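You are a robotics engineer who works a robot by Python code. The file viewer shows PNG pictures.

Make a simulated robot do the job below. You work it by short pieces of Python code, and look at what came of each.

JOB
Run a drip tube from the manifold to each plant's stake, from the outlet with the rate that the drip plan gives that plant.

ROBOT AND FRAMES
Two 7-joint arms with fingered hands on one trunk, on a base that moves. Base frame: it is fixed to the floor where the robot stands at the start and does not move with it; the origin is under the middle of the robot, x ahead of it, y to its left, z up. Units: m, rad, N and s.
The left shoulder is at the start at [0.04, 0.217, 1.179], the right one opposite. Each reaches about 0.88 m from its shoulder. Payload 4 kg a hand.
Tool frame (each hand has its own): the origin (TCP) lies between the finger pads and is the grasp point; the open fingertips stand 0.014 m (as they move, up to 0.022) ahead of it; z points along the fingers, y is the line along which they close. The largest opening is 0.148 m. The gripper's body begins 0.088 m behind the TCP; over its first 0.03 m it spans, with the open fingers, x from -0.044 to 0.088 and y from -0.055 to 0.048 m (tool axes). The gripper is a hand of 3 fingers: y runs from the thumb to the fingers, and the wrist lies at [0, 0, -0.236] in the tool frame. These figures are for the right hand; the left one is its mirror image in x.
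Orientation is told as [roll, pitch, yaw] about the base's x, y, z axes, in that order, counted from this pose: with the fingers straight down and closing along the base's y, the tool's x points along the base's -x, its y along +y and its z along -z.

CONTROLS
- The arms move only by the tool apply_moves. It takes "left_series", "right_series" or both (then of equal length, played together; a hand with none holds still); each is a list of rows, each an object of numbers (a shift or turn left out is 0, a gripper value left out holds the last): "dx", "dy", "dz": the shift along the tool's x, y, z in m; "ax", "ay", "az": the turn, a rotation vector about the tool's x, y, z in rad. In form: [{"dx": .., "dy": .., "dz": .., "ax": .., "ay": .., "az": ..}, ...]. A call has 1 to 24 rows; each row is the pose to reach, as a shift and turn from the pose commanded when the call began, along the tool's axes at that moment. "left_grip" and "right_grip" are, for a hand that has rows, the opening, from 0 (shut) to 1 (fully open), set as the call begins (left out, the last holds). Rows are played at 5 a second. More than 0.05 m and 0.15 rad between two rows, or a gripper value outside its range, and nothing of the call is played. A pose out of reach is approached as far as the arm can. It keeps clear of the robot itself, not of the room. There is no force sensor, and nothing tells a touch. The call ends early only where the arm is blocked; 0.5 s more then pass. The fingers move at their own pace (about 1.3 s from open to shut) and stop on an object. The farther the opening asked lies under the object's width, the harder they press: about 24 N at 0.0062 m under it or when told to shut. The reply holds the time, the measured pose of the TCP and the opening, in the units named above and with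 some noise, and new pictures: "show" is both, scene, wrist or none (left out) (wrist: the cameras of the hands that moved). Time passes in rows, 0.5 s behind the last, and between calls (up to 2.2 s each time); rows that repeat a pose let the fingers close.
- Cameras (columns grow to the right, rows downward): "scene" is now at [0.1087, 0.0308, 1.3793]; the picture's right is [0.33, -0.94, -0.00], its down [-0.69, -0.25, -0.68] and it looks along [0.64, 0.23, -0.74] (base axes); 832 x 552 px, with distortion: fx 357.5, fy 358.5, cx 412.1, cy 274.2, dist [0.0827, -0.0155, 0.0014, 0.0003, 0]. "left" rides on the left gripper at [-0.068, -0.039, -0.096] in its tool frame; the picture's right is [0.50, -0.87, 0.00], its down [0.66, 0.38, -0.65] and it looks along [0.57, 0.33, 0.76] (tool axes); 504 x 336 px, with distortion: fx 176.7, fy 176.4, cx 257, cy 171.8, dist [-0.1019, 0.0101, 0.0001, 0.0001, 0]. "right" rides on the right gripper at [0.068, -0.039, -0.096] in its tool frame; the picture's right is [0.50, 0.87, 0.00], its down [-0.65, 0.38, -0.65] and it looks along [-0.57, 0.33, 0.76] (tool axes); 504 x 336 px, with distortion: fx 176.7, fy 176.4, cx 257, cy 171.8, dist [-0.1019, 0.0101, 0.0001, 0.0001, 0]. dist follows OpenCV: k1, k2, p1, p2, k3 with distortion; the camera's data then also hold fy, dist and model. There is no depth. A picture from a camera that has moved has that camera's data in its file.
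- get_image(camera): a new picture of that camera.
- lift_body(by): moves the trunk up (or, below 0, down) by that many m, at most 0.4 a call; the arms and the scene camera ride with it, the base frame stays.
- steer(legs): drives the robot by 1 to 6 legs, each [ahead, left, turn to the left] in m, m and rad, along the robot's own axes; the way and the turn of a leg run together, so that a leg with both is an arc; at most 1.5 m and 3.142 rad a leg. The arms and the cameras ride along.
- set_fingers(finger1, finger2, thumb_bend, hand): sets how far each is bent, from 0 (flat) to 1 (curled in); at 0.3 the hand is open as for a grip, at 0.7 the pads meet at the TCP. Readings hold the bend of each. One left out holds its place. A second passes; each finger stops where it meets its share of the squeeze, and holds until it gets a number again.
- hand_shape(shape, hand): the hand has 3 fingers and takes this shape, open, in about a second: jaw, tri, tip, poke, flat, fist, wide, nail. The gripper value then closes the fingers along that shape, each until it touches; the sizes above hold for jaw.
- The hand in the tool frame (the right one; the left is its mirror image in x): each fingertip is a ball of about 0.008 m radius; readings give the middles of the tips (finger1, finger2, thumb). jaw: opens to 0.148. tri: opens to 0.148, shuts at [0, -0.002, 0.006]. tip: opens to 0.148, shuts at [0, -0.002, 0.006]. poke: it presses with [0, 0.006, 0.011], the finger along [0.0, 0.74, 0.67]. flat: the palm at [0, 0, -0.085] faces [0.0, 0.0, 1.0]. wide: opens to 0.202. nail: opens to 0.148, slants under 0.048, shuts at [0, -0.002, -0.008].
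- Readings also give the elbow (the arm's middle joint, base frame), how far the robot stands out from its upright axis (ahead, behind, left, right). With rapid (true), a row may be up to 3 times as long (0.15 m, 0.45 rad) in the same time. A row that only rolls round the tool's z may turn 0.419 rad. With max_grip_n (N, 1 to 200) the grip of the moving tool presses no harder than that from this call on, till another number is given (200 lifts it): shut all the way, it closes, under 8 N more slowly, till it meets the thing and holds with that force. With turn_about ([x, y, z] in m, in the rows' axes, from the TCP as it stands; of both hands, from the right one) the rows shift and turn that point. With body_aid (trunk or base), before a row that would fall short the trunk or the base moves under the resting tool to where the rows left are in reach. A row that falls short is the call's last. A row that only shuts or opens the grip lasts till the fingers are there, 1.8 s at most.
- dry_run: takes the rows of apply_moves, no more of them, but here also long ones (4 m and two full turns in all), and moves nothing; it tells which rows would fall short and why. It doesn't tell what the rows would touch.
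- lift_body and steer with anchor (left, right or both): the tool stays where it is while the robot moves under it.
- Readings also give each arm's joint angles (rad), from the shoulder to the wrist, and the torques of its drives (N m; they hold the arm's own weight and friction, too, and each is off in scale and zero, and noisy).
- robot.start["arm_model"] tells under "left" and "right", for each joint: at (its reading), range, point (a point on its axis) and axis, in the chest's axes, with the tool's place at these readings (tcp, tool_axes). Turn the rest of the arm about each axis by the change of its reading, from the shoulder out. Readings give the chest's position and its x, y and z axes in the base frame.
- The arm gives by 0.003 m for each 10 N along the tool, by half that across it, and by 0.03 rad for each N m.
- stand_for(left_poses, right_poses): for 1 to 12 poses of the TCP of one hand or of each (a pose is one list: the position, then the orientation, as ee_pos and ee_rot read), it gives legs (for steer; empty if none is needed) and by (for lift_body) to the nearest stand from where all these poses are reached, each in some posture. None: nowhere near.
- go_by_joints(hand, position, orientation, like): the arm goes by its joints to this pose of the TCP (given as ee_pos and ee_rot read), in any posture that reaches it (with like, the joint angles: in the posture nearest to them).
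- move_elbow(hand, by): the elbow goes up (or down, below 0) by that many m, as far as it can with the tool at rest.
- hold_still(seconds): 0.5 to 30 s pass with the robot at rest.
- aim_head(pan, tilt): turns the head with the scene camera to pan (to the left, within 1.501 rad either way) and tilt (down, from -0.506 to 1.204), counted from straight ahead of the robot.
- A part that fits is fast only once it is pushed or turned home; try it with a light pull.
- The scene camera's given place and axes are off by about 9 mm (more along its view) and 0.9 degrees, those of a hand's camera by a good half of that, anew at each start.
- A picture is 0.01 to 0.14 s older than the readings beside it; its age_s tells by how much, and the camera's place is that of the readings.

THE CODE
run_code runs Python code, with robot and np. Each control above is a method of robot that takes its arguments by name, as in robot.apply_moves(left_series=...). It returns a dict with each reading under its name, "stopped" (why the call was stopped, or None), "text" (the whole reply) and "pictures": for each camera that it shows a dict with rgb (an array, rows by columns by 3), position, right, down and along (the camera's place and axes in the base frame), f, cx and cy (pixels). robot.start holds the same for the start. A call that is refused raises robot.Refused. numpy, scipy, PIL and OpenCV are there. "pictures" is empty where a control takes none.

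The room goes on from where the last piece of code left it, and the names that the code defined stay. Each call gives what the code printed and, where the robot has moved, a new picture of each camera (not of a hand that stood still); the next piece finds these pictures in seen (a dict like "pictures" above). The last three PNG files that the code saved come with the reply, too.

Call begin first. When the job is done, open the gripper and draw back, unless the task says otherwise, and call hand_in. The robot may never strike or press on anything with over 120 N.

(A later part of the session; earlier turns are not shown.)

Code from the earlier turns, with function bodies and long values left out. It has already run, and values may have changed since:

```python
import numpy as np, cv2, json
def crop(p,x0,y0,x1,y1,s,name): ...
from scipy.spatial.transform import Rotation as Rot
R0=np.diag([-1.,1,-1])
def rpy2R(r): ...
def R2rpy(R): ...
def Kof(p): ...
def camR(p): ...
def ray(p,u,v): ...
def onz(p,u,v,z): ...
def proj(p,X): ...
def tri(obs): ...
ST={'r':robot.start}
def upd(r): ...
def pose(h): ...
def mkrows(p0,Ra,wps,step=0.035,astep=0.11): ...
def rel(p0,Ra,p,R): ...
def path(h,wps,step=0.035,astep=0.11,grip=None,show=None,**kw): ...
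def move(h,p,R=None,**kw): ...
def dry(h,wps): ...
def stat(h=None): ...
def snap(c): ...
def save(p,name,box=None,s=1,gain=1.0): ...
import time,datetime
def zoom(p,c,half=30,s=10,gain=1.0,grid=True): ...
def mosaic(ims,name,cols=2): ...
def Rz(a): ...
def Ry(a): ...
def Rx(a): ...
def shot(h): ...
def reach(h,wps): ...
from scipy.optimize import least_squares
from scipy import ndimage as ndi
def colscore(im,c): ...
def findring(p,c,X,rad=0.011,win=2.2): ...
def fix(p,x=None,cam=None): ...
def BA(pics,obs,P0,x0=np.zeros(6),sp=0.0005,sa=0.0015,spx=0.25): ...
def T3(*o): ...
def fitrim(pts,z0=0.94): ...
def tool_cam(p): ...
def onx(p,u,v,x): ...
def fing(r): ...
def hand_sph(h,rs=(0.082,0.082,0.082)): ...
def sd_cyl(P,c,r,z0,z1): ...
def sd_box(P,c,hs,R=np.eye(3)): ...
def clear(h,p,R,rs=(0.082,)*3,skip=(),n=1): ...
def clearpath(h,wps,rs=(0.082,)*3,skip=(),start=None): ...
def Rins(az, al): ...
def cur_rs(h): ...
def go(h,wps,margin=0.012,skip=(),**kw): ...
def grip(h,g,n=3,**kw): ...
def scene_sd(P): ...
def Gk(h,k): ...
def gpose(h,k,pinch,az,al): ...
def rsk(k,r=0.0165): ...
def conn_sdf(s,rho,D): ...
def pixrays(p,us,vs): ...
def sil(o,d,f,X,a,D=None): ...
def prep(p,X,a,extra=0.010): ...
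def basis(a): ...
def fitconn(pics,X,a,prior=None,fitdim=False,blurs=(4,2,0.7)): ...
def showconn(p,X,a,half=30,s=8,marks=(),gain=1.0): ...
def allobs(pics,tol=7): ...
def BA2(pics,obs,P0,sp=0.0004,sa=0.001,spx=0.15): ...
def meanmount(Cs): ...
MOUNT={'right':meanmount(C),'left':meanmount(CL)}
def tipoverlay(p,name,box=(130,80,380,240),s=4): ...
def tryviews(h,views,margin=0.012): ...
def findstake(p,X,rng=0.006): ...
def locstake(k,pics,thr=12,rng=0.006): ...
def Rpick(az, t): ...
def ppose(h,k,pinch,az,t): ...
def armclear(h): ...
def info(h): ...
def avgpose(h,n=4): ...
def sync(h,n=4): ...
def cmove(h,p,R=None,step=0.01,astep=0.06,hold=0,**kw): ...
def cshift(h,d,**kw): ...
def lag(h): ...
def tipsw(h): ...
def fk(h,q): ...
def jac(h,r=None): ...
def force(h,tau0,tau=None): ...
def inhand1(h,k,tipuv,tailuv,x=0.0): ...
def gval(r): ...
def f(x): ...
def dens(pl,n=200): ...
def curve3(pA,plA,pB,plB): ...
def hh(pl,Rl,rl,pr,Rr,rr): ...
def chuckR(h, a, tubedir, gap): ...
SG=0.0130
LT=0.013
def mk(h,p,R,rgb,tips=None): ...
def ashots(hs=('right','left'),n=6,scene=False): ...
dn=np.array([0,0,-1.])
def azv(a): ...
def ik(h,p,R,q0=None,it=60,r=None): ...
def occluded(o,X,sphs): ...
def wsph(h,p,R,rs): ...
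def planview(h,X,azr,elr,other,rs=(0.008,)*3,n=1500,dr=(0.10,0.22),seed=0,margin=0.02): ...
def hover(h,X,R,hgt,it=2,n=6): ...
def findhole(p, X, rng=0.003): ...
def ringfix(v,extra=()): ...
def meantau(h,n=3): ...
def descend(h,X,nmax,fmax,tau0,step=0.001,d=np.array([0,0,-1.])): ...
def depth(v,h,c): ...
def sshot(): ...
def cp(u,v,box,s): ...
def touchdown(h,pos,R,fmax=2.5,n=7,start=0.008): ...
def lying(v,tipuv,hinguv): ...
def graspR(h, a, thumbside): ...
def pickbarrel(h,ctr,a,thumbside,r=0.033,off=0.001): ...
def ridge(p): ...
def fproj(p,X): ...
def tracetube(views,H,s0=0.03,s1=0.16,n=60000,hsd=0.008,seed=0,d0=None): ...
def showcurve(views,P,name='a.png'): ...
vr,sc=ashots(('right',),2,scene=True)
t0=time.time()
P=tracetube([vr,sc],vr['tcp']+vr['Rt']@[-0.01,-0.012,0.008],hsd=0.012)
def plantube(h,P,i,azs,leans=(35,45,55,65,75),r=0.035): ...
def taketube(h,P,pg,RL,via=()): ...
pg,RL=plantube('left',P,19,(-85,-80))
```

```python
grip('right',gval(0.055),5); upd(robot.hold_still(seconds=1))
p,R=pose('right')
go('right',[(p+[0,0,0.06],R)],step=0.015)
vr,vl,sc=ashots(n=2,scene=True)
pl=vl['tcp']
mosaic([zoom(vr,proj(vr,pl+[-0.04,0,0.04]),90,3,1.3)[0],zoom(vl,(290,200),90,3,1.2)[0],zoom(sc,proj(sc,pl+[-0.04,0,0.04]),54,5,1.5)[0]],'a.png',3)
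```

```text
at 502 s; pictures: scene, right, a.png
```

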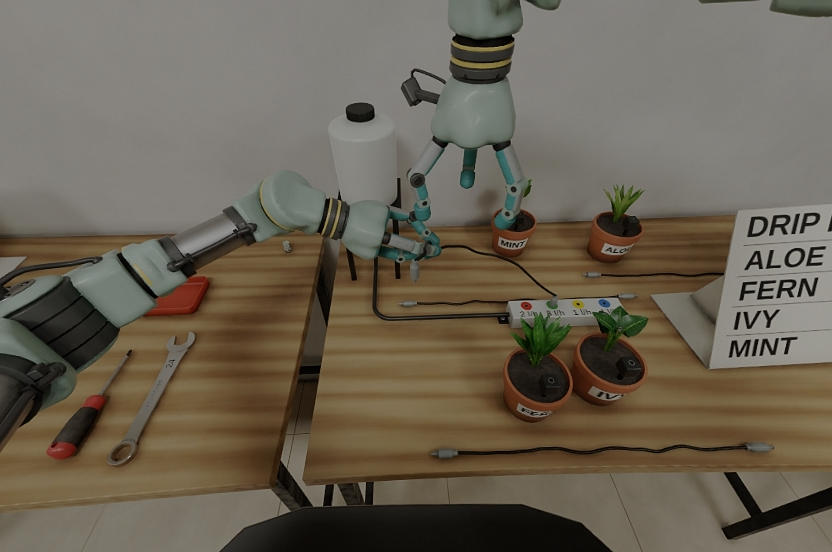

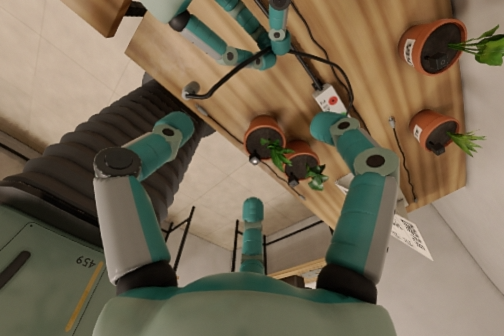

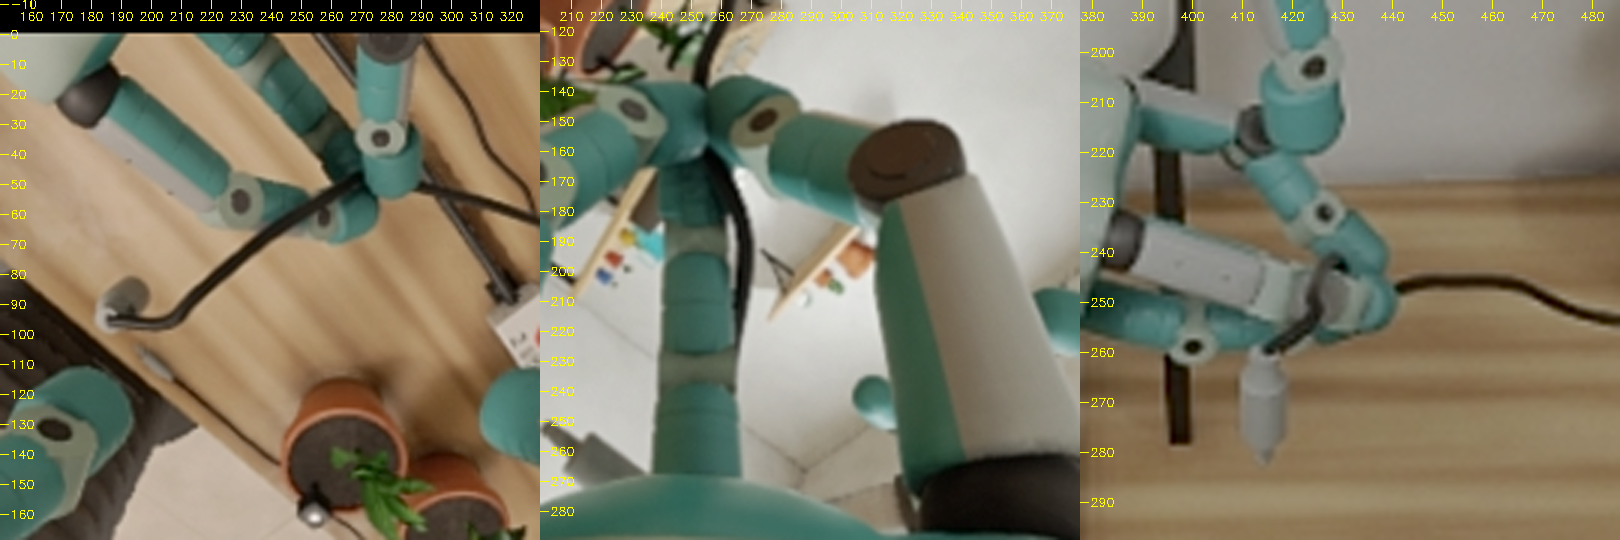

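```python
def hangfit(hobs,tobs,extra=()):
    H,e=tri(hobs); print('hinge',H,np.round(e,1).tolist())
    def f(v):
        a=np.array([v[0],v[1],-1.]);a/=np.linalg.norm(a)
        return np.concatenate([proj(p,H+a*0.044)-[u,w] for p,u,w in tobs]+[proj(p,H+a*s)-[u,w] for p,u,w,s in extra]+[v*0.3])
    s=least_squares(f,np.zeros(2)); a=np.array([*s.x,-1]);a/=np.linalg.norm(a); print('axis',a,np.degrees(np.arccos(-a[2])),np.round(s.fun,1))
    return H,a
H,a=hangfit([(vr,186.5,94.5),(sc,414.7,260)],[(sc,414.3,282.3)],[(vr,192,87,0.031)])
Xs=H+a*0.031
mosaic([showconn(vr,Xs,a,25,9,gain=1.3),showconn(sc,Xs,a,25,9,gain=1.5)],'a.png',2)
td=np.array([0.1,-0.02,0]) 
for gap in (210,90):
    RC=chuckR('right',a,pose('left')[0]-H,gap); pc_=Xs-a*(SG+0.006)
    print(gap,np.degrees(R2rpy(RC)),hh(*pose('left'),cur_rs('left'),pc_,RC,(0.03,)*3),ik('right',pc_,RC,q0=ST['r']['right_joint angles'][:6]+[2.0 if gap==210 else -2])[:2])
print(np.degrees(R2rpy(pose('right')[1])))
```

```text
hinge [0.5658 0.5437 1.1549] [[0.2, 0.2], [-0.2, -0.0]]
axis [-0.0803  0.0349 -0.9962] 5.023704797175405 [-0.7  1.   1.  -0.1 -0.   0. ]
210 [ 2.968   4.0551 12.7953] (-0.0017, 'f21', 'f25') (array([ 1.8958,  0.1983, -1.8628,  1.4812, -1.6391,  1.6559,  2.0382]), np.float64(0.0004753662675906224))
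90 [  -4.995     0.5369 -107.3332] (-0.0017, 'f21', 'f15') (array([ 1.8968,  0.1964, -1.8658,  1.479 , -1.6351,  1.653 , -2.1512]), np.float64(2.8584572415580656e-06))
[   0.1146   -0.0573 -160.9438]
at 502 s; pictures: a.png
```

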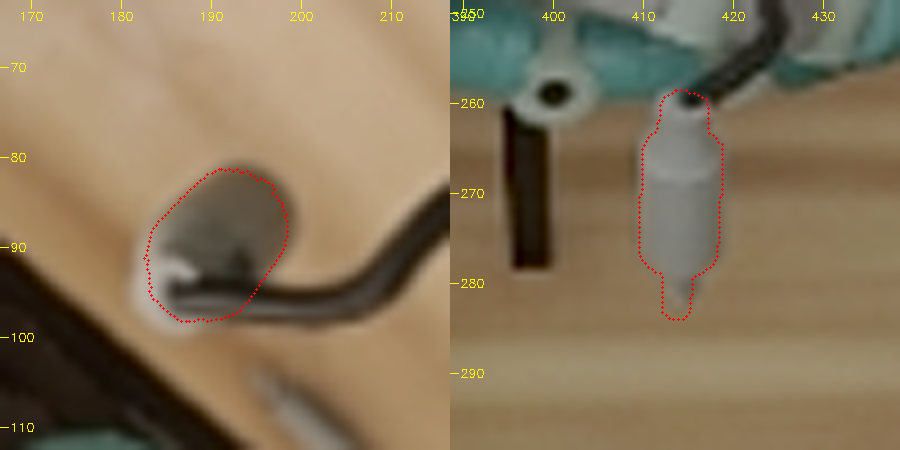

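```python
P=tracetube([vr,sc],H,s0=0.005,s1=0.07,hsd=0.002,d0=np.array([0.8,-0.4,0])); print(P[::6])
for r_ in (0.02,0.025):
  for az in (-45,-30,-15,0,15):
    RC=chuckR('right',a,azv(az),210); print(r_,az,hh(*pose('left'),cur_rs('left'),pc_,RC,(r_,)*3))
S_,N_=hand_sph('left',cur_rs('left')); pl,Rl=pose('left'); print([(n,np.round(pl+Rl@s[:3]-H,3)) for s,n in zip(S_,N_) if n in('f21','f23','th3','f29')])
```

```text
score 0.3224178842974411
[[0.5642 0.5406 1.1567]
 [0.5748 0.534  1.1527]
 [0.5858 0.5295 1.1473]
 [0.5969 0.5271 1.1407]
 [0.6077 0.5262 1.1333]
 [0.6182 0.5264 1.1254]]
0.02 -45 (0.0027, 'f22', 'f25')
0.02 -30 (0.0024, 'f21', 'f25')
0.02 -15 (0.0033, 'f20', 'f24')
0.02 0 (0.0052, 'palm', 'f23')
0.02 15 (0.0126, 'palm', 'f23')
0.025 -45 (0.0, 'f22', 'f27')
0.025 -30 (-0.0009, 'f21', 'f25')
0.025 -15 (0.001, 'f20', 'f24')
0.025 0 (0.0034, 'palm', 'f23')
0.025 15 (0.0116, 'palm', 'f24')
[('f21', array([ 0.047,  0.029, -0.004])), ('f23', array([ 0.046,  0.002, -0.015])), ('f29', array([ 0.082, -0.034, -0.052])), ('th3', array([ 0.122,  0.007, -0.012]))]
at 502 s; pictures: none, as the robot has not moved
```

```python
go('right',[([0.60,0.36,1.27],Rz(130)@R0),([0.62,0.30,1.24],Rz(70)@R0),([0.63,0.30,1.22],Rz(0)@R0)]); info('right')
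RL=Rx(-32)@Rz(90)@R0
print(hh(np.array([0.64,0.46,1.08]),RL,cur_rs('left'),*pose('right'),cur_rs('right')))
go('left',[([0.64,0.46,1.08],RL)],step=0.015,astep=0.07); info('left')
upd(robot.hold_still(seconds=1))
vr,vl,sc=ashots(n=2,scene=True); print(vl['tips'])
def hangview(vr,vl,sc,X):
    mosaic([zoom(vr,proj(vr,X),60,4,1.3)[0],zoom(vl,np.clip(proj(vl,X),0,[500,330]),60,4,1.2)[0],zoom(sc,proj(sc,X),40,6,1.5)[0]],'a.png',3)
hangview(vr,vl,sc,vl['tcp']+[0,-0.08,0.04])
```

```text
Traceback (most recent call last):
  File "code79", line 2, in <module>
    go('right',[([0.60,0.36,1.27],Rz(130)@R0),([0.62,0.30,1.24],Rz(70)@R0),([0.63,0.30,1.22],Rz(0)@R0)]); info('right')
    ~~^^^^^^^^^^^^^^^^^^^^^^^^^^^^^^^^^^^^^^^^^^^^^^^^^^^^^^^^^^^^^^^^^^^^^^^^^^^^^^^^^^^^^^^^^^^^^^^^^^
  File "code19", line 10, in go
    if not t.startswith('every row'): raise RuntimeError(t.split('\n')[0])
                                      ^^^^^^^^^^^^^^^^^^^^^^^^^^^^^^^^^^^^
RuntimeError: right hand would fall short: row 3 (row 3: joint 7 at its end (1 is at the shoulder); short by 0.008 m and 1.623 rad; another posture of the arm reaches the last pose; with body_aid the robot looks for a place from which the rows are in reach)
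at 502 s; pictures: scene
```

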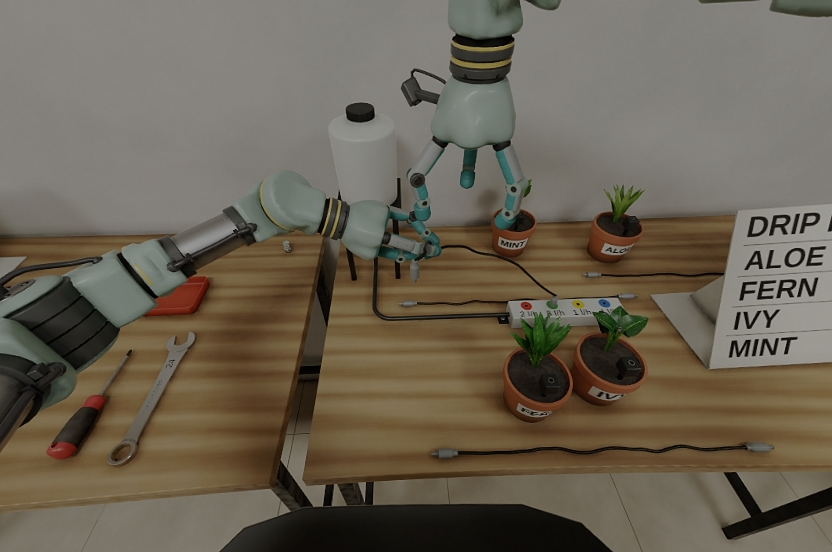

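```python
def relseq(p0,Ra,wps):
    rows=[];prev=np.zeros(3)
    for p,R in wps:
        d=rel(p0,Ra,np.array(p,float),R); v=np.array([d['ax'],d['ay'],d['az']]); n=np.linalg.norm(v)
        if n>1e-6:
            v2=v*(n-2*np.pi)/n
            if np.linalg.norm(v2-prev)<np.linalg.norm(v-prev): v=v2
        d['ax'],d['ay'],d['az']=map(float,v); prev=v; rows.append(d)
    return rows
def dry(h,wps):
    p0,Ra=pose(h); rows=mkrows(p0,Ra,wps,0.15,0.5)[:24]
    return robot.dry_run(**{h+'_series':relseq(p0,Ra,rows)})['text']
go('right',[([0.60,0.36,1.27],Rz(130)@R0),([0.62,0.28,1.24],Rz(70)@R0),([0.63,0.27,1.21],Rz(0)@R0)]); info('right')
RL=Rx(-32)@Rz(90)@R0
print(hh(np.array([0.64,0.46,1.08]),RL,cur_rs('left'),*pose('right'),cur_rs('right')))
go('left',[([0.64,0.46,1.08],RL)],step=0.015,astep=0.07); info('left')
upd(robot.hold_still(seconds=1))
vr,vl,sc=ashots(n=2,scene=True); print(vl['tips'])
def hangview(vr,vl,sc,X):
    mosaic([zoom(vr,np.clip(proj(vr,X),0,[500,330]),60,4,1.3)[0],zoom(vl,np.clip(proj(vl,X),0,[500,330]),60,4,1.2)[0],zoom(sc,proj(sc,X),40,6,1.5)[0]],'a.png',3)
hangview(vr,vl,sc,vl['tcp']+[0,-0.08,0.04])
```

```text
right [0.6313, 0.2719, 1.2085] q [2.025, 0.679, -1.92, 1.386, -1.843, 1.927, 1.595] elbow [0.3866, 0.1269, 1.4341] arm (0.3145, 'tank') hand (0.1552, 'plant_ivy', 'th9')
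(0.1492, 'f23', 'f19')
left [0.6408, 0.4615, 1.0801] q [1.541, 0.216, -1.614, 1.279, -1.616, 1.208, 0.644] elbow [0.4729, 0.8162, 1.2999] arm (0.1185, 'tank') hand (0.1039, 'plant_fern', 'f29')
[[-0.0042  0.0022  0.0066]
 [ 0.0041  0.0042  0.0057]
 [ 0.     -0.0088  0.0059]]
at 516 s; pictures: scene, right, left, a.png
```

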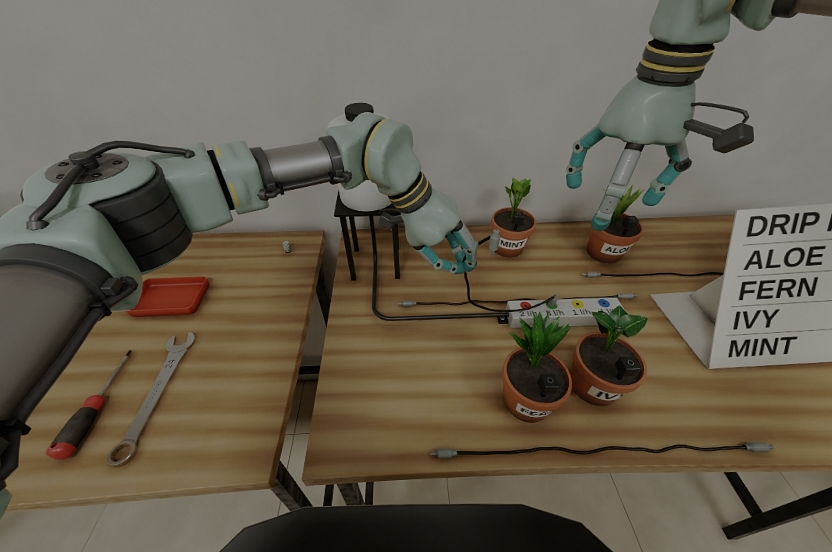

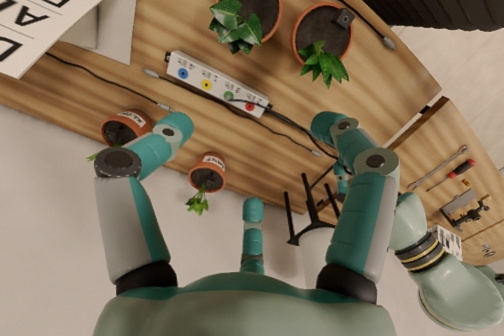

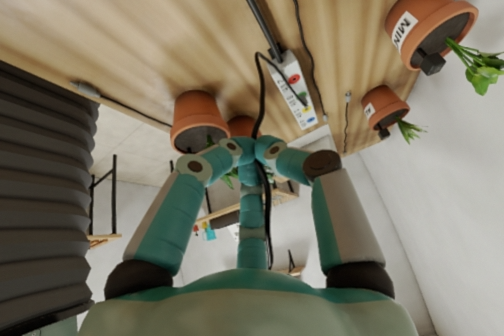

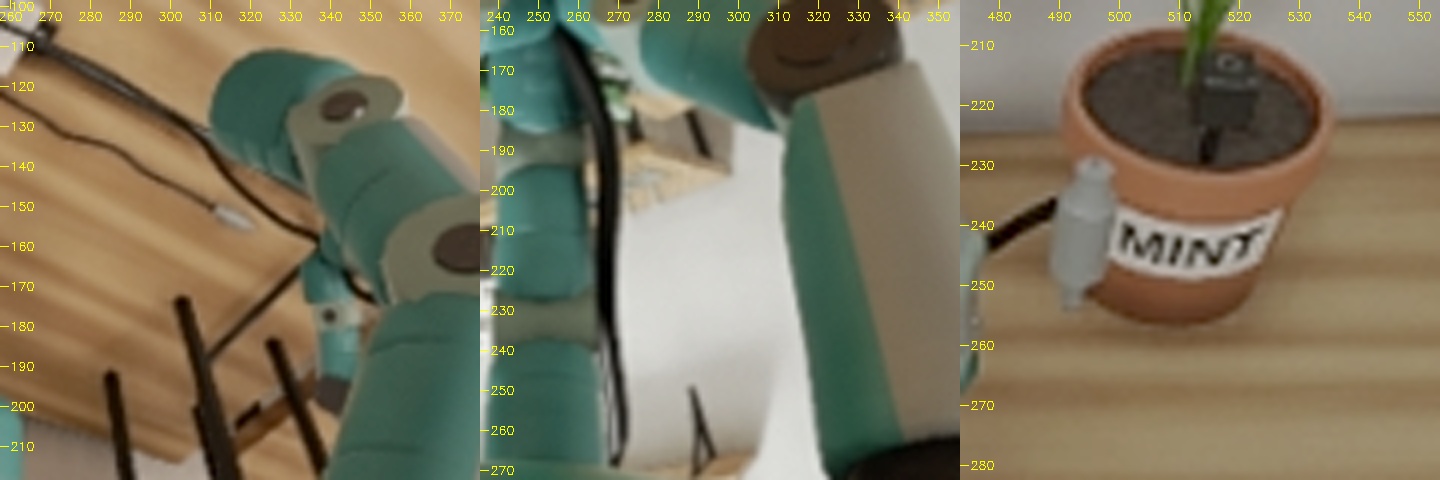

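```python
o,d=ray(sc,496,230); 
for L in (0.08,0.1,0.11):
    b=(o-vl['tcp'])@d; disc=b*b-((o-vl['tcp'])@(o-vl['tcp'])-L*L); print(L,o+d*(-b-np.sqrt(max(disc,0))))
go('right',[([0.57,0.36,1.25],Rz(0)@R0)]); print(hh(*pose('left'),cur_rs('left'),*pose('right'),cur_rs('right')))
vr,vl,sc=ashots(n=2,scene=True)
X=np.array([0.575,0.44,1.15])
mosaic([zoom(vr,proj(vr,X),45,6,1.3)[0],zoom(sc,(494,242),27,10,1.5)[0]],'a.png',2)
```

```text
0.08 [0.6458 0.4121 1.1428]
0.1 [0.6143 0.4215 1.1677]
0.11 [0.6031 0.4248 1.1765]
(0.0926, 'palm', 'f29')
at 518 s; pictures: scene, right, a.png
```

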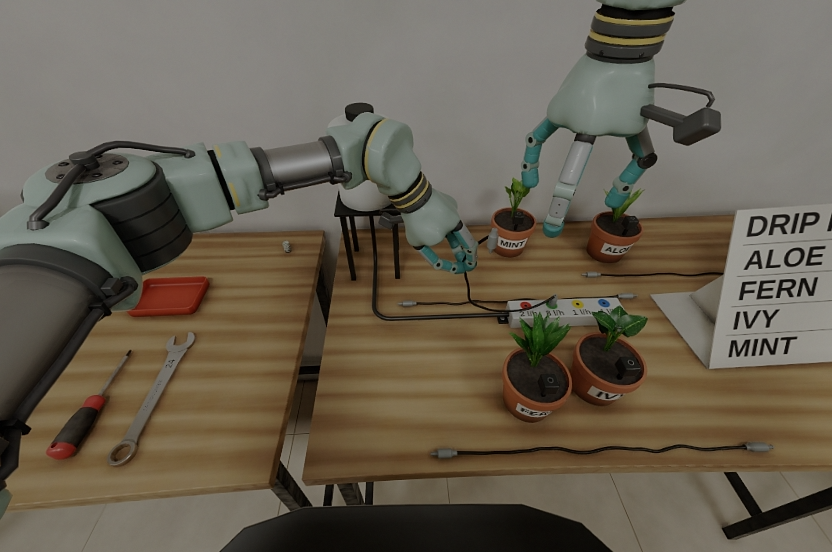

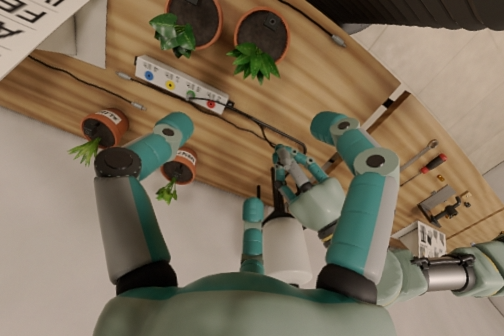

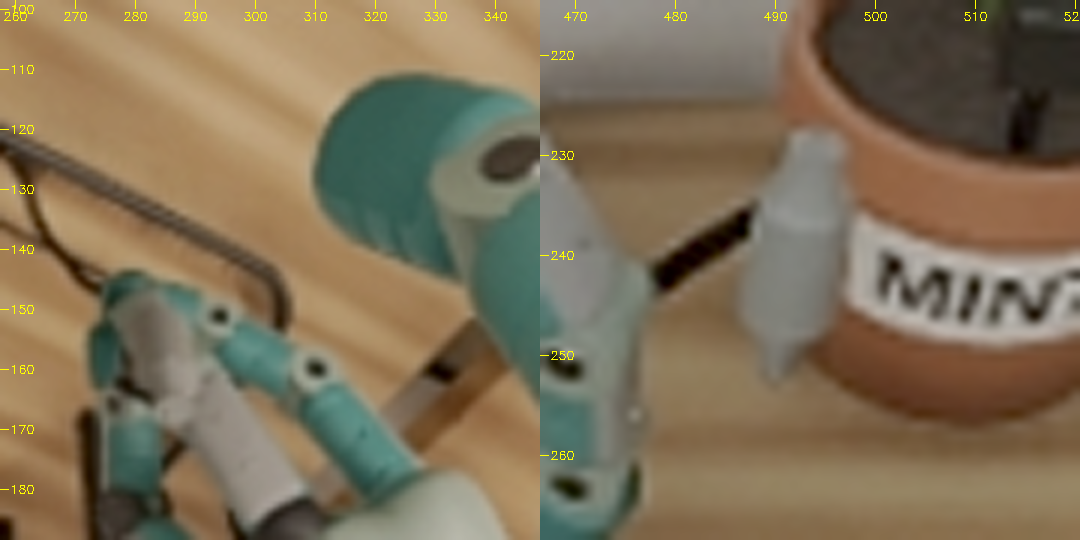

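```python
H,a=hangfit([(vr,287,167.5),(sc,494.3,229)],[(sc,490,252.5)],[(vr,281.5,152,0.031)])
def flatten(h,H,a,newpos,az,el):
    p,R=pose(h); c=H-p; L=np.linalg.norm(c); az0=np.degrees(np.arctan2(c[1],c[0])); el0=np.degrees(np.arcsin(c[2]/L))
    Q=Rz(az)@Ry(el0-el)@Rz(-az0); print('chord',L,az0,el0)
    Hn=np.array(newpos)+Q@c; an=Q@a
    tl=np.degrees(np.arccos(-an[2]))
    if tl>23:
        hz=an*[1,1,0]; an=hz/np.linalg.norm(hz)*np.sin(np.radians(23))+dn*np.cos(np.radians(23))
    return Q@R,Hn,an
RL,Hn,an=flatten('left',H,a,[0.63,0.47,1.10],-95,32)
RC=chuckR('right',an,np.array([0.63,0.47,1.10])-Hn,90); pc_=Hn+an*(0.031-SG-0.006)
print(Hn,an,np.degrees(R2rpy(RL)),hh(np.array([0.63,0.47,1.10]),RL,cur_rs('left'),pc_,RC,(0.03,)*3),clear('right',pc_,RC,(0.03,)*3))
go('right',[([0.58,0.27,1.25],Rz(0)@R0)])
go('left',[([0.63,0.47,1.10],RL)],step=0.015,astep=0.06); info('left')
go('right',[(pc_-an*0.09,RC)]); info('right'); print(hh(*pose('left'),cur_rs('left'),*pose('right'),cur_rs('right')))
vr,vl,sc=ashots(n=3,scene=True)
hangview(vr,vl,sc,Hn+an*0.02)
```

```text
hinge [0.6019 0.4283 1.1797] [[-0.0, -0.2], [-0.1, -0.2]]
axis [ 0.0047 -0.0542 -0.9985] 3.116232903929637 [ 1.2 -0.6  1.7  1.   0.  -0. ]
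chord 0.1121882923761314 -139.6185167178866 62.90182909350806
[0.6217 0.3752 1.1595] [ 0.0692  0.3845 -0.9205] [-23.5325  10.219  126.1372] (0.0056, 'palm', 'f14') (0.0912, 'plant_fern', 'th9')
left [0.6295, 0.468, 1.0995] q [1.868, -0.096, -1.963, 1.459, -2.124, 1.524, 1.801] elbow [0.457, 0.7052, 1.4051] arm (0.2192, 'plant_fern') hand (0.1064, 'plant_fern', 'f23')
right [0.6164, 0.345, 1.2317] q [1.894, 0.796, -1.628, 1.532, -1.642, 1.712, 1.848] elbow [0.3749, 0.094, 1.3982] arm (0.3399, 'plant_ivy') hand (0.1629, 'plant_fern', 'th9')
(0.0222, 'body-0.24', 'f13')
at 526 s; pictures: scene, right, left, a.png
```

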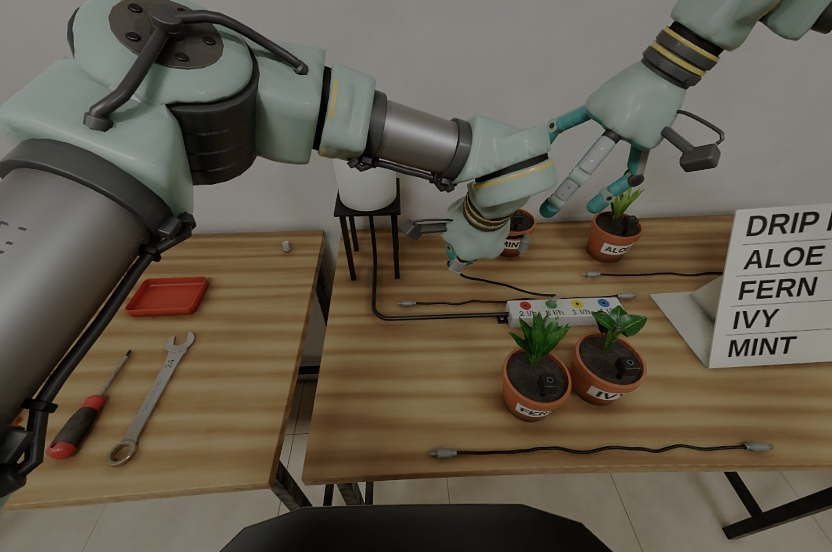

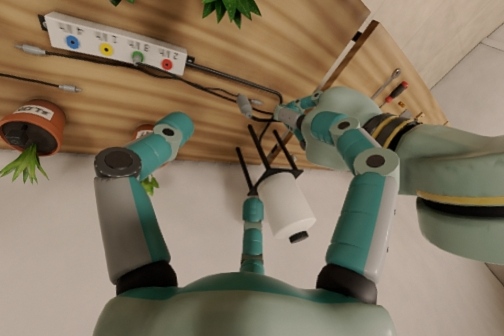

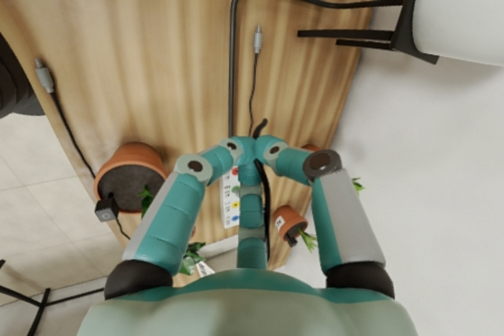

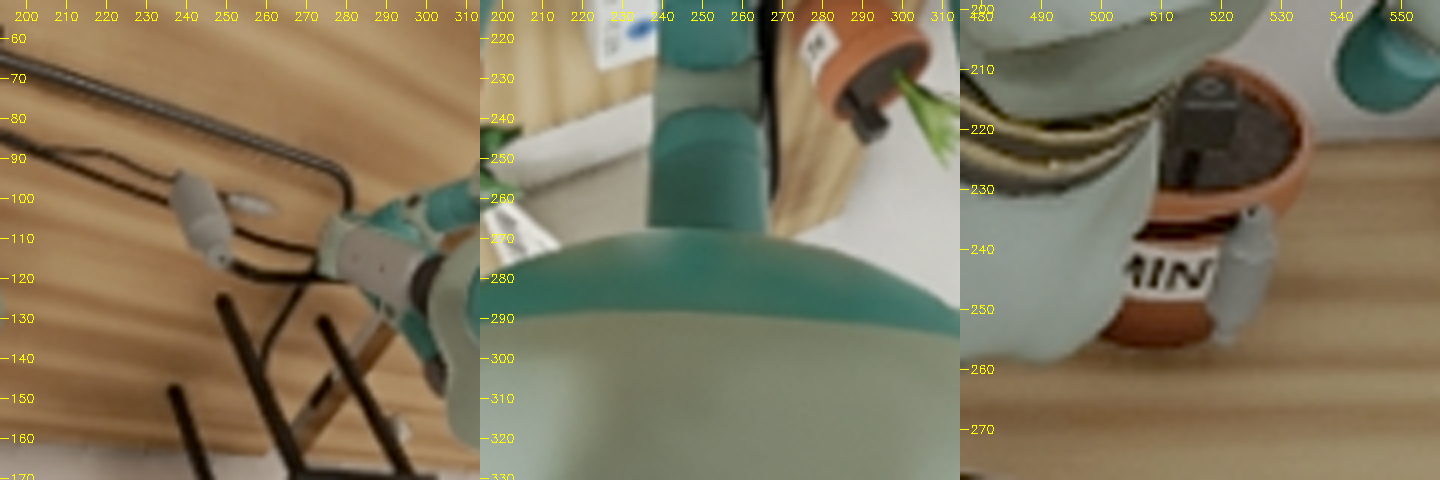

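```python
H,a=hangfit([(vr,249.5,115.5),(sc,525.5,233.5)],[(sc,520.3,256),(vr,238,93)])
def hh2(h,p,R,rs,o=None):
    oh='right' if h=='left' else 'left'; o=o or (*pose(oh),cur_rs(oh))
    return hh(p,R,rs,*o) if h=='left' else hh(*o,p,R,rs)
_go=go
def go(h,wps,margin=0.012,hmargin=0.008,**kw):
    rs=cur_rs(h); c0=hh2(h,*pose(h),rs)[0]
    c=min(hh2(h,p,R,rs) for p,R in mkrows(*pose(h),wps,0.012,0.06))
    if c[0]<min(hmargin,c0-0.0005): raise RuntimeError('hands %s'%(c,))
    return _go(h,wps,margin,**kw)
pl,Rl=pose('left'); cl=Rl.T@(H-pl); print('chord in hand',cl,np.linalg.norm(cl))
rng=np.random.default_rng(0); res=[]
for i in range(1500):
    Q=Rot.from_rotvec(rng.normal(0,0.45,3)).as_matrix(); R=Q@Rl; c=R@cl
    if c[2]>0.09 or R[2,2]>-0.2: continue
    az=np.degrees(np.arctan2(-c[1],-c[0]))
    if not 40<az<130: continue
    RC=chuckR('right',dn,-c,90); pc_=pl+c+dn*0.012
    d=hh(pl,R,cur_rs('left'),pc_,RC,(0.024,)*3); d2=hh(pl,R,cur_rs('left'),pc_+[0,0,0.03],RC,(0.024,)*3)
    res.append((min(d[0],d2[0]),d[1:],np.round(c,3),np.round(R[:,2],2),round(az),R))
res.sort(key=lambda x:-x[0])
for r_ in res[:8]: print(r_[:5])
```

```text
hinge [0.6235 0.3724 1.1522] [[-0.0, -0.1], [-0.0, -0.1]]
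axis [-0.0302 -0.0469 -0.9984] 3.198128486811902 [ 0.7 -0.4  0.6  0.2 -0.  -0. ]
chord in hand [ 0.0826  0.0419 -0.0588] 0.10967537857819872
(0.0197, ('f23', 'f29'), array([ 0.051, -0.061,  0.075]), array([-0.01, -0.24, -0.97]), 130)
(0.0195, ('f23', 'f19'), array([ 0.048, -0.063,  0.076]), array([ 0.03, -0.22, -0.97]), 127)
(0.0186, ('f23', 'f19'), array([-0.012, -0.075,  0.079]), array([-0.11, -0.22, -0.97]), 81)
(0.0186, ('f23', 'f19'), array([ 0.015, -0.078,  0.076]), array([ 0.03, -0.2 , -0.98]), 101)
(0.0185, ('palm', 'f22'), array([-0.002, -0.082,  0.073]), array([-0.17, -0.15, -0.97]), 88)
(0.0184, ('f23', 'f29'), array([ 0.026, -0.07 ,  0.081]), array([-0.09, -0.29, -0.95]), 111)
(0.0184, ('f23', 'f19'), array([-0.009, -0.08 ,  0.074]), array([ 0.02, -0.18, -0.98]), 83)
(0.0183, ('f23', 'f19'), array([-0.058, -0.055,  0.075]), array([-0.12, -0.15, -0.98]), 43)
at 526 s; pictures: none, as the robot has not moved
```

```python
grip('right',gval(0.026))
RL=res[3][5]
go('left',[([0.62,0.47,1.09],RL)],step=0.015,astep=0.06); info('left')
Hn=np.array([0.62,0.47,1.09])+RL@cl
RC=chuckR('right',dn,np.array([0.62,0.47,1.09])-Hn,90)
go('right',[(Hn+[0,-0.012,0.04],RC)]); print(hh2('right',*pose('right'),cur_rs('right')))
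vr,vl,sc=ashots(n=3,scene=True)
mosaic([zoom(vr,proj(vr,Hn+dn*0.02),30,9,1.3)[0],zoom(sc,proj(sc,Hn+dn*0.02),27,10,1.5)[0]],'a.png',2)
```

```text
left [0.6212, 0.4707, 1.0897] q [1.705, 0.063, -1.758, 1.264, -1.773, 1.487, 1.393] elbow [0.4714, 0.7609, 1.3551] arm (0.1521, 'tank') hand (0.1042, 'plant_fern', 'f29')
(0.0344, 'body-0.24', 'body-0.12')
at 534 s; pictures: scene, right, left, a.png
```

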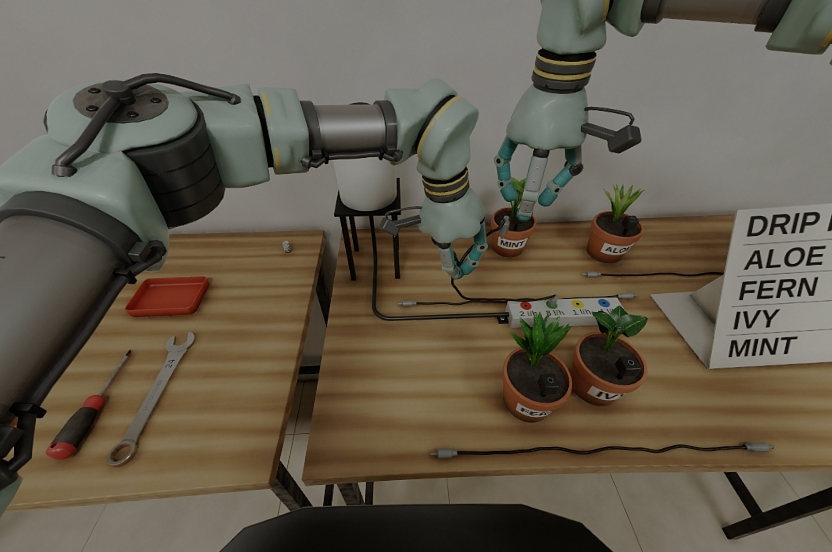

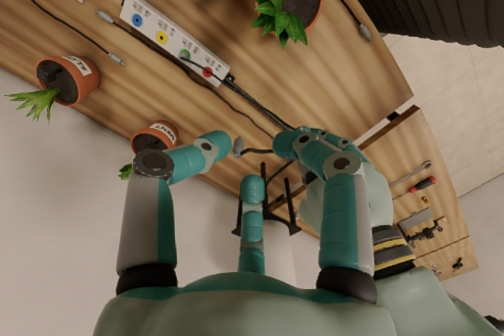

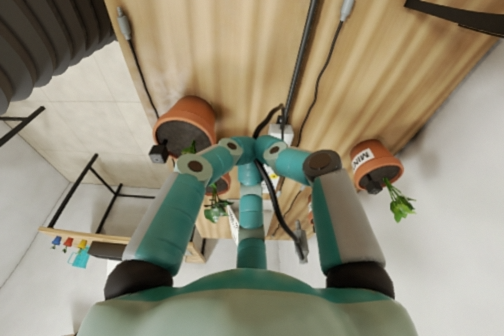

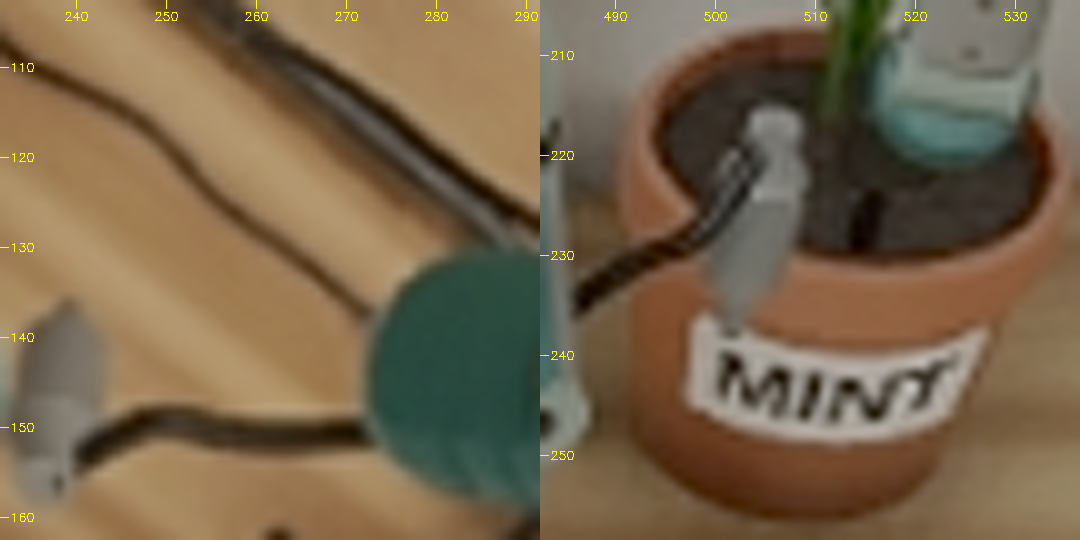

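```python
H,a=hangfit([(vr,236.5,156.3),(sc,506,216.8)],[(sc,501.8,238),(vr,239.3,136)])
P=tracetube([vr,sc],H,s0=0.008,s1=0.06,hsd=0.0015,d0=np.array([-0.1,0.7,-0.7])); print(P[::8]-H)
def dochuck(h,H,a,tdir,gap,r=0.024,up=0.035):
    RC=chuckR(h,a,tdir,gap); pc_=H+a*(0.031-SG-0.006)
    print('yaw',np.degrees(R2rpy(RC)),hh2(h,pc_,RC,(r,)*3),clear(h,pc_,RC,(r,)*3))
    grip(h,gval(r))
    go(h,[(pc_-a*up,RC)],step=0.015); go(h,[(pc_,RC)],step=0.01)
    p,R=sync(h,4); cmove(h,pc_,RC); print('corr',(pc_-p)*1000)
    v0,=ashots((h,),2)
    return v0,pc_,RC
v0,pc_,RC=dochuck('right',H,a,P[20]-H,90)
sc=sshot()
mosaic([showconn(v0,H+a*0.031,a,30,9,gain=1.3),showconn(sc,H+a*0.031,a,27,10,gain=1.5)],'a.png',2)
```

```text
hinge [0.6782 0.3909 1.144 ] [[0.0, -0.3], [-0.1, -0.2]]
axis [-0.0217 -0.0213 -0.9995] 1.7422867786057232 [ 0.1 -0.1  0.1  0.1 -0.  -0. ]
score 0.2961948235493302
[[-0.0016  0.     -0.0011]
 [ 0.0002  0.0055 -0.0149]
 [ 0.0045  0.0111 -0.0281]
 [ 0.0112  0.0166 -0.0404]
 [ 0.0197  0.0215 -0.0517]]
yaw [ -1.675    0.4798 -29.6496] (0.0045, 'f21', 'f13') (0.1132, 'plant_fern', 'th9')
Traceback (most recent call last):
  File "code85", line 12, in <module>
    v0,pc_,RC=dochuck('right',H,a,P[20]-H,90)
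              ~~~~~~~^^^^^^^^^^^^^^^^^^^^^^^^
  File "code85", line 8, in dochuck
    go(h,[(pc_-a*up,RC)],step=0.015); go(h,[(pc_,RC)],step=0.01)
    ~~^^^^^^^^^^^^^^^^^^^^^^^^^^^^^^
  File "code83", line 10, in go
    if c[0]<min(hmargin,c0-0.0005): raise RuntimeError('hands %s'%(c,))
                                    ^^^^^^^^^^^^^^^^^^^^^^^^^^^^^^^^^^^
RuntimeError: hands (0.0042, 'palm', 'f13')
at 535 s; pictures: scene, right
```

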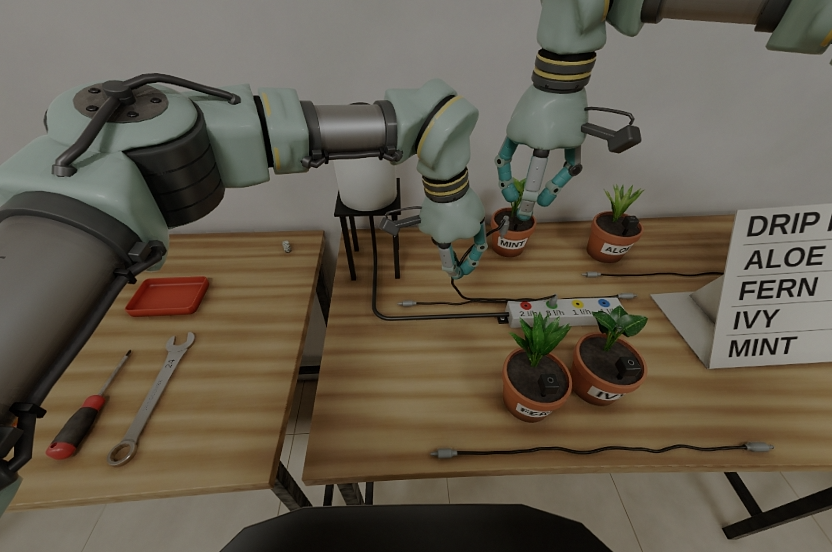

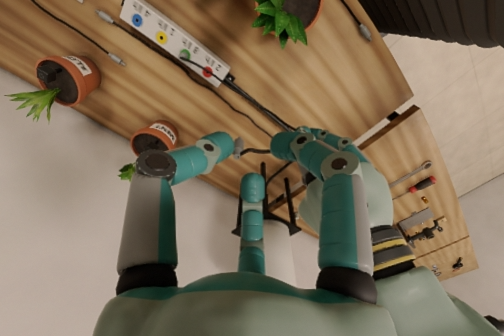

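```python
cv=curve3(vr,[(240,154),(244,151),(249,149.5),(258,150.5),(271,151)],sc,[(506,217),(502,223),(498.5,228),(492,231),(486,234.5),(480,240)]); print(cv-np.r_[H,0])
for az in (110,125,140,155):
    RC=chuckR('right',a,azv(az),90); print(az,hh2('right',H+a*0.012,RC,(0.024,)*3),hh2('right',H-a*0.02,RC,(0.024,)*3))
```

```text
[[-0.0032  0.0024 -0.0029  0.    ]
 [ 0.0188  0.0225 -0.0522  0.    ]
 [-0.0046  0.0142 -0.0224  0.    ]
 [-0.0107  0.0243 -0.0233  0.    ]
 [-0.039   0.017   0.0154  0.    ]]
110 (0.0199, 'f21', 'f13') (0.0252, 'palm', 'f13')
125 (0.026, 'body-0.24', 'body-0.24') (0.0377, 'body-0.24', 'body-0.14')
140 (0.026, 'body-0.24', 'body-0.24') (0.0324, 'body-0.12', 'f23')
155 (0.0228, 'palm', 'f22') (0.021, 'body-0.12', 'f23')
at 535 s; pictures: none, as the robot has not moved
```

```python
P=tracetube([vr,vl,sc],H,s0=0.008,s1=0.06,hsd=0.0015,d0=np.array([-0.3,0.6,-0.7])); print(P[::8]-H)
td=P[18]-H; azt=np.degrees(np.arctan2(td[1],td[0])); print(azt)
v0,pc_,RC=dochuck('right',H,a,azv(np.clip(azt,115,145)),90)
sc=sshot()
mosaic([showconn(v0,H+a*0.031,a,30,9,gain=1.3),showconn(sc,H+a*0.031,a,27,10,gain=1.5)],'a.png',2)
```

```text
score 0.23126683710255935
[[ 0.0007 -0.0012 -0.001 ]
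 [-0.0061  0.0084 -0.0103]
 [-0.0133  0.0197 -0.0171]
 [-0.0204  0.0323 -0.0207]
 [-0.0271  0.0457 -0.0211]]
123.5328296614072
yaw [-0.3276  1.7112 33.5328] (0.026, 'body-0.24', 'body-0.24') (0.1091, 'plant_fern', 'f19')
corr [ 0.2077  0.0082 -0.9739]
at 542 s; pictures: scene, right, a.png
```

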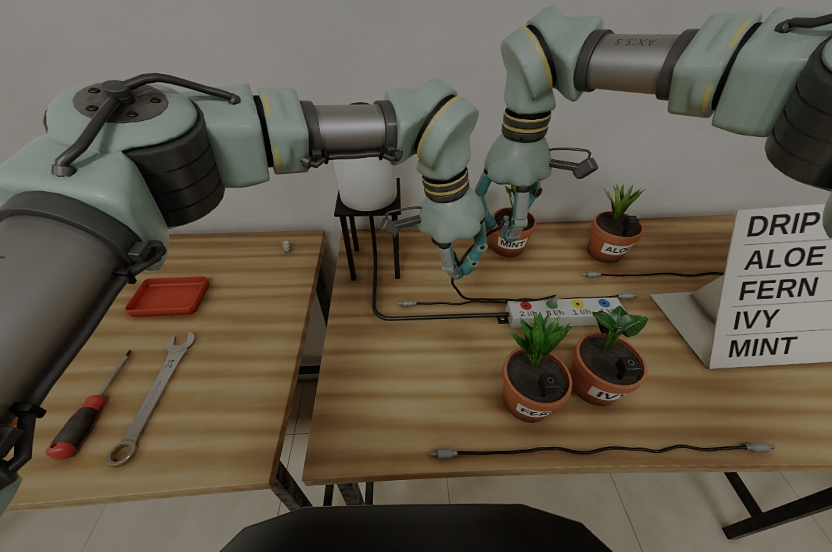

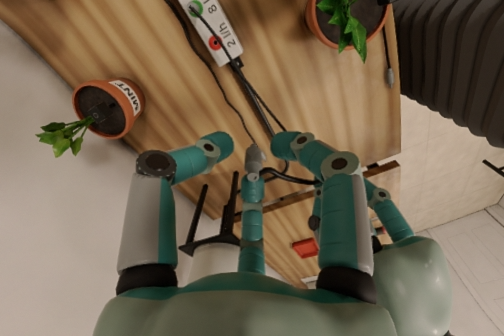

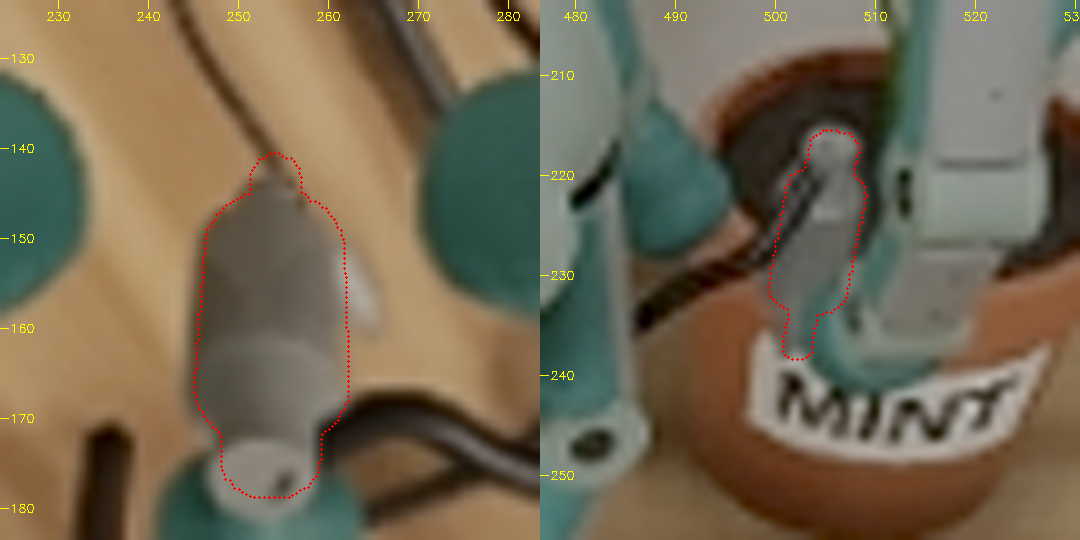

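```python
cshift('right',[0,0,0.0005])
r=grip('right',0.0,5); print(r['right_gripper_width'],r['right_fingertips'])
grip('left',gval(0.04),4)
pl,Rl=pose('left')
go('left',[(pl-Rl[:,2]*0.05+[0,0.03,0],Rl)],step=0.015)
RLv=Rx(-50)@Rz(90)@R0
pr_,Rr_=pose('right')
go('left',[([0.64,0.56,1.15],Rx(-30)@Rz(90)@R0),(pr_+[-0.04,0.11,-0.035],RLv)],step=0.02); info('left')
vr,vl,sc=ashots(n=6,scene=True)
def handview(h,views,tip=None,ax=None):
    v=views[0]; tip=np.array([0,0,0.032]) if tip is None else tip; ax=np.array([0,0,1.]) if ax is None else ax
    A_=v['Rt']@ax; X=v['tcp']+v['Rt']@tip-A_*LT
    mosaic([showconn(w,X,A_,25,10,gain=1.4) for w in views],'a.png',len(views))
handview('right',[vr,vl,sc])
```

```text
0.0103 [[0.011, 0.0066, 0.0048], [-0.0099, 0.0049, 0.0055], [-0.0001, -0.0106, 0.005]]
left [0.6368, 0.5002, 1.0955] q [1.368, 0.426, -1.412, 1.403, -1.477, 1.087, 0.476] elbow [0.4508, 0.8906, 1.2475] arm (0.1183, 'tank') hand (0.1126, 'tank', 'cam')
at 554 s; pictures: scene, right, left, a.png
```

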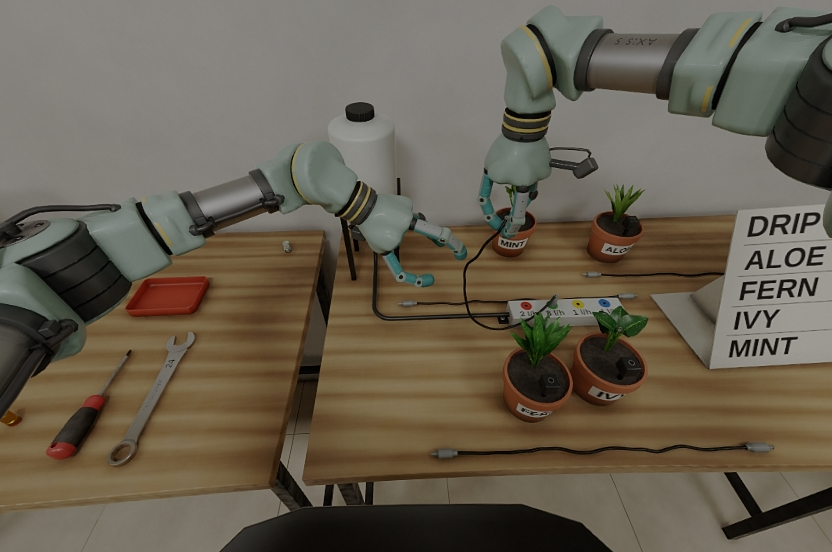

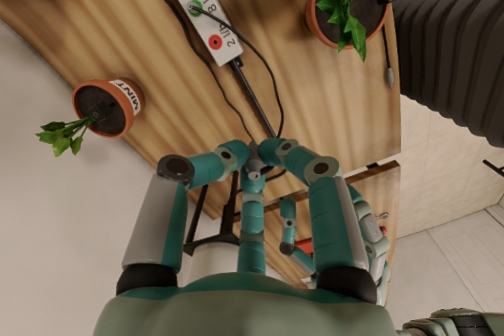

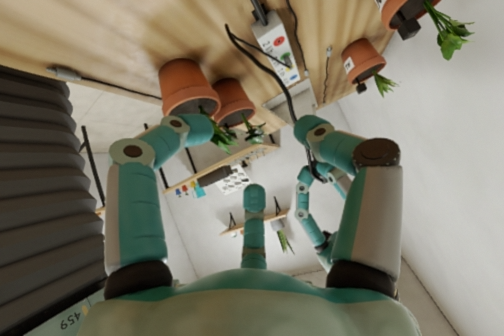

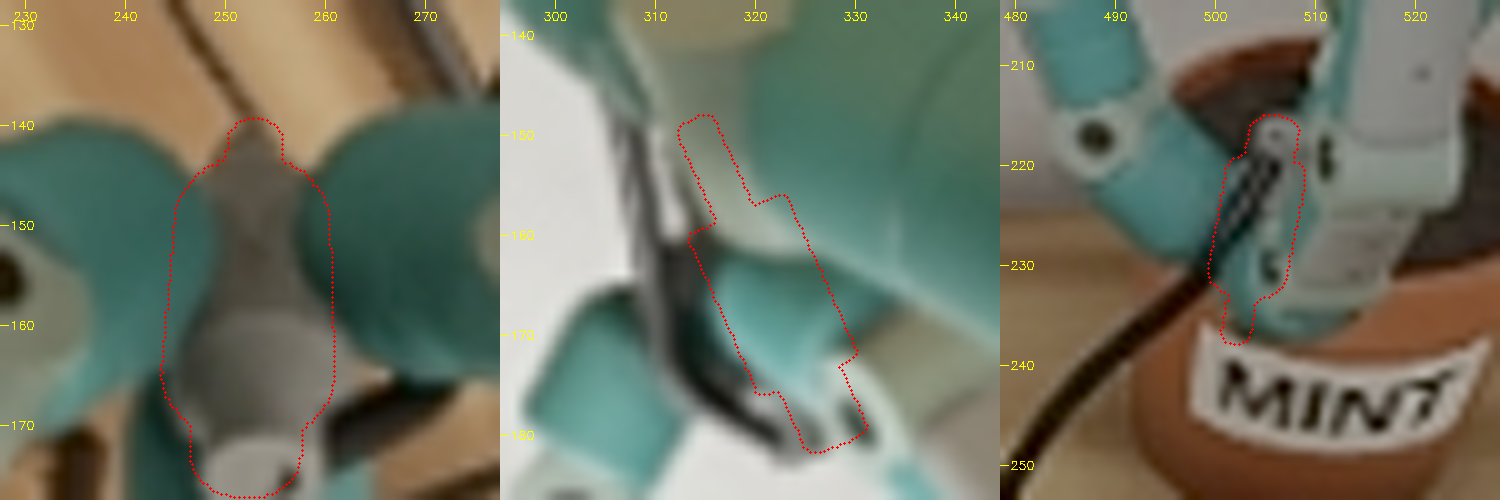

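```python
def aimat(h,X,uv,dist,R):
    m=MOUNT[h]; o,d=ray(m,*uv); return X-R@(o+d*dist)
pr_,Rr_=pose('right')
pv=aimat('left',pr_+Rr_@[0,0,0.03],(265,100),0.215,RLv); print(pv,hh2('left',pv,RLv,cur_rs('left')),clear('left',pv,RLv,cur_rs('left')))
go('left',[(pv,RLv)],step=0.02)
vr,vl=ashots(n=6)
handview('right',[vr,vl])
```

```text
[0.6637 0.4667 1.1686] (0.0114, 'th9', 'f23') (0.0868, 'tank', 'cam')
at 558 s; pictures: scene, left, a.png
```

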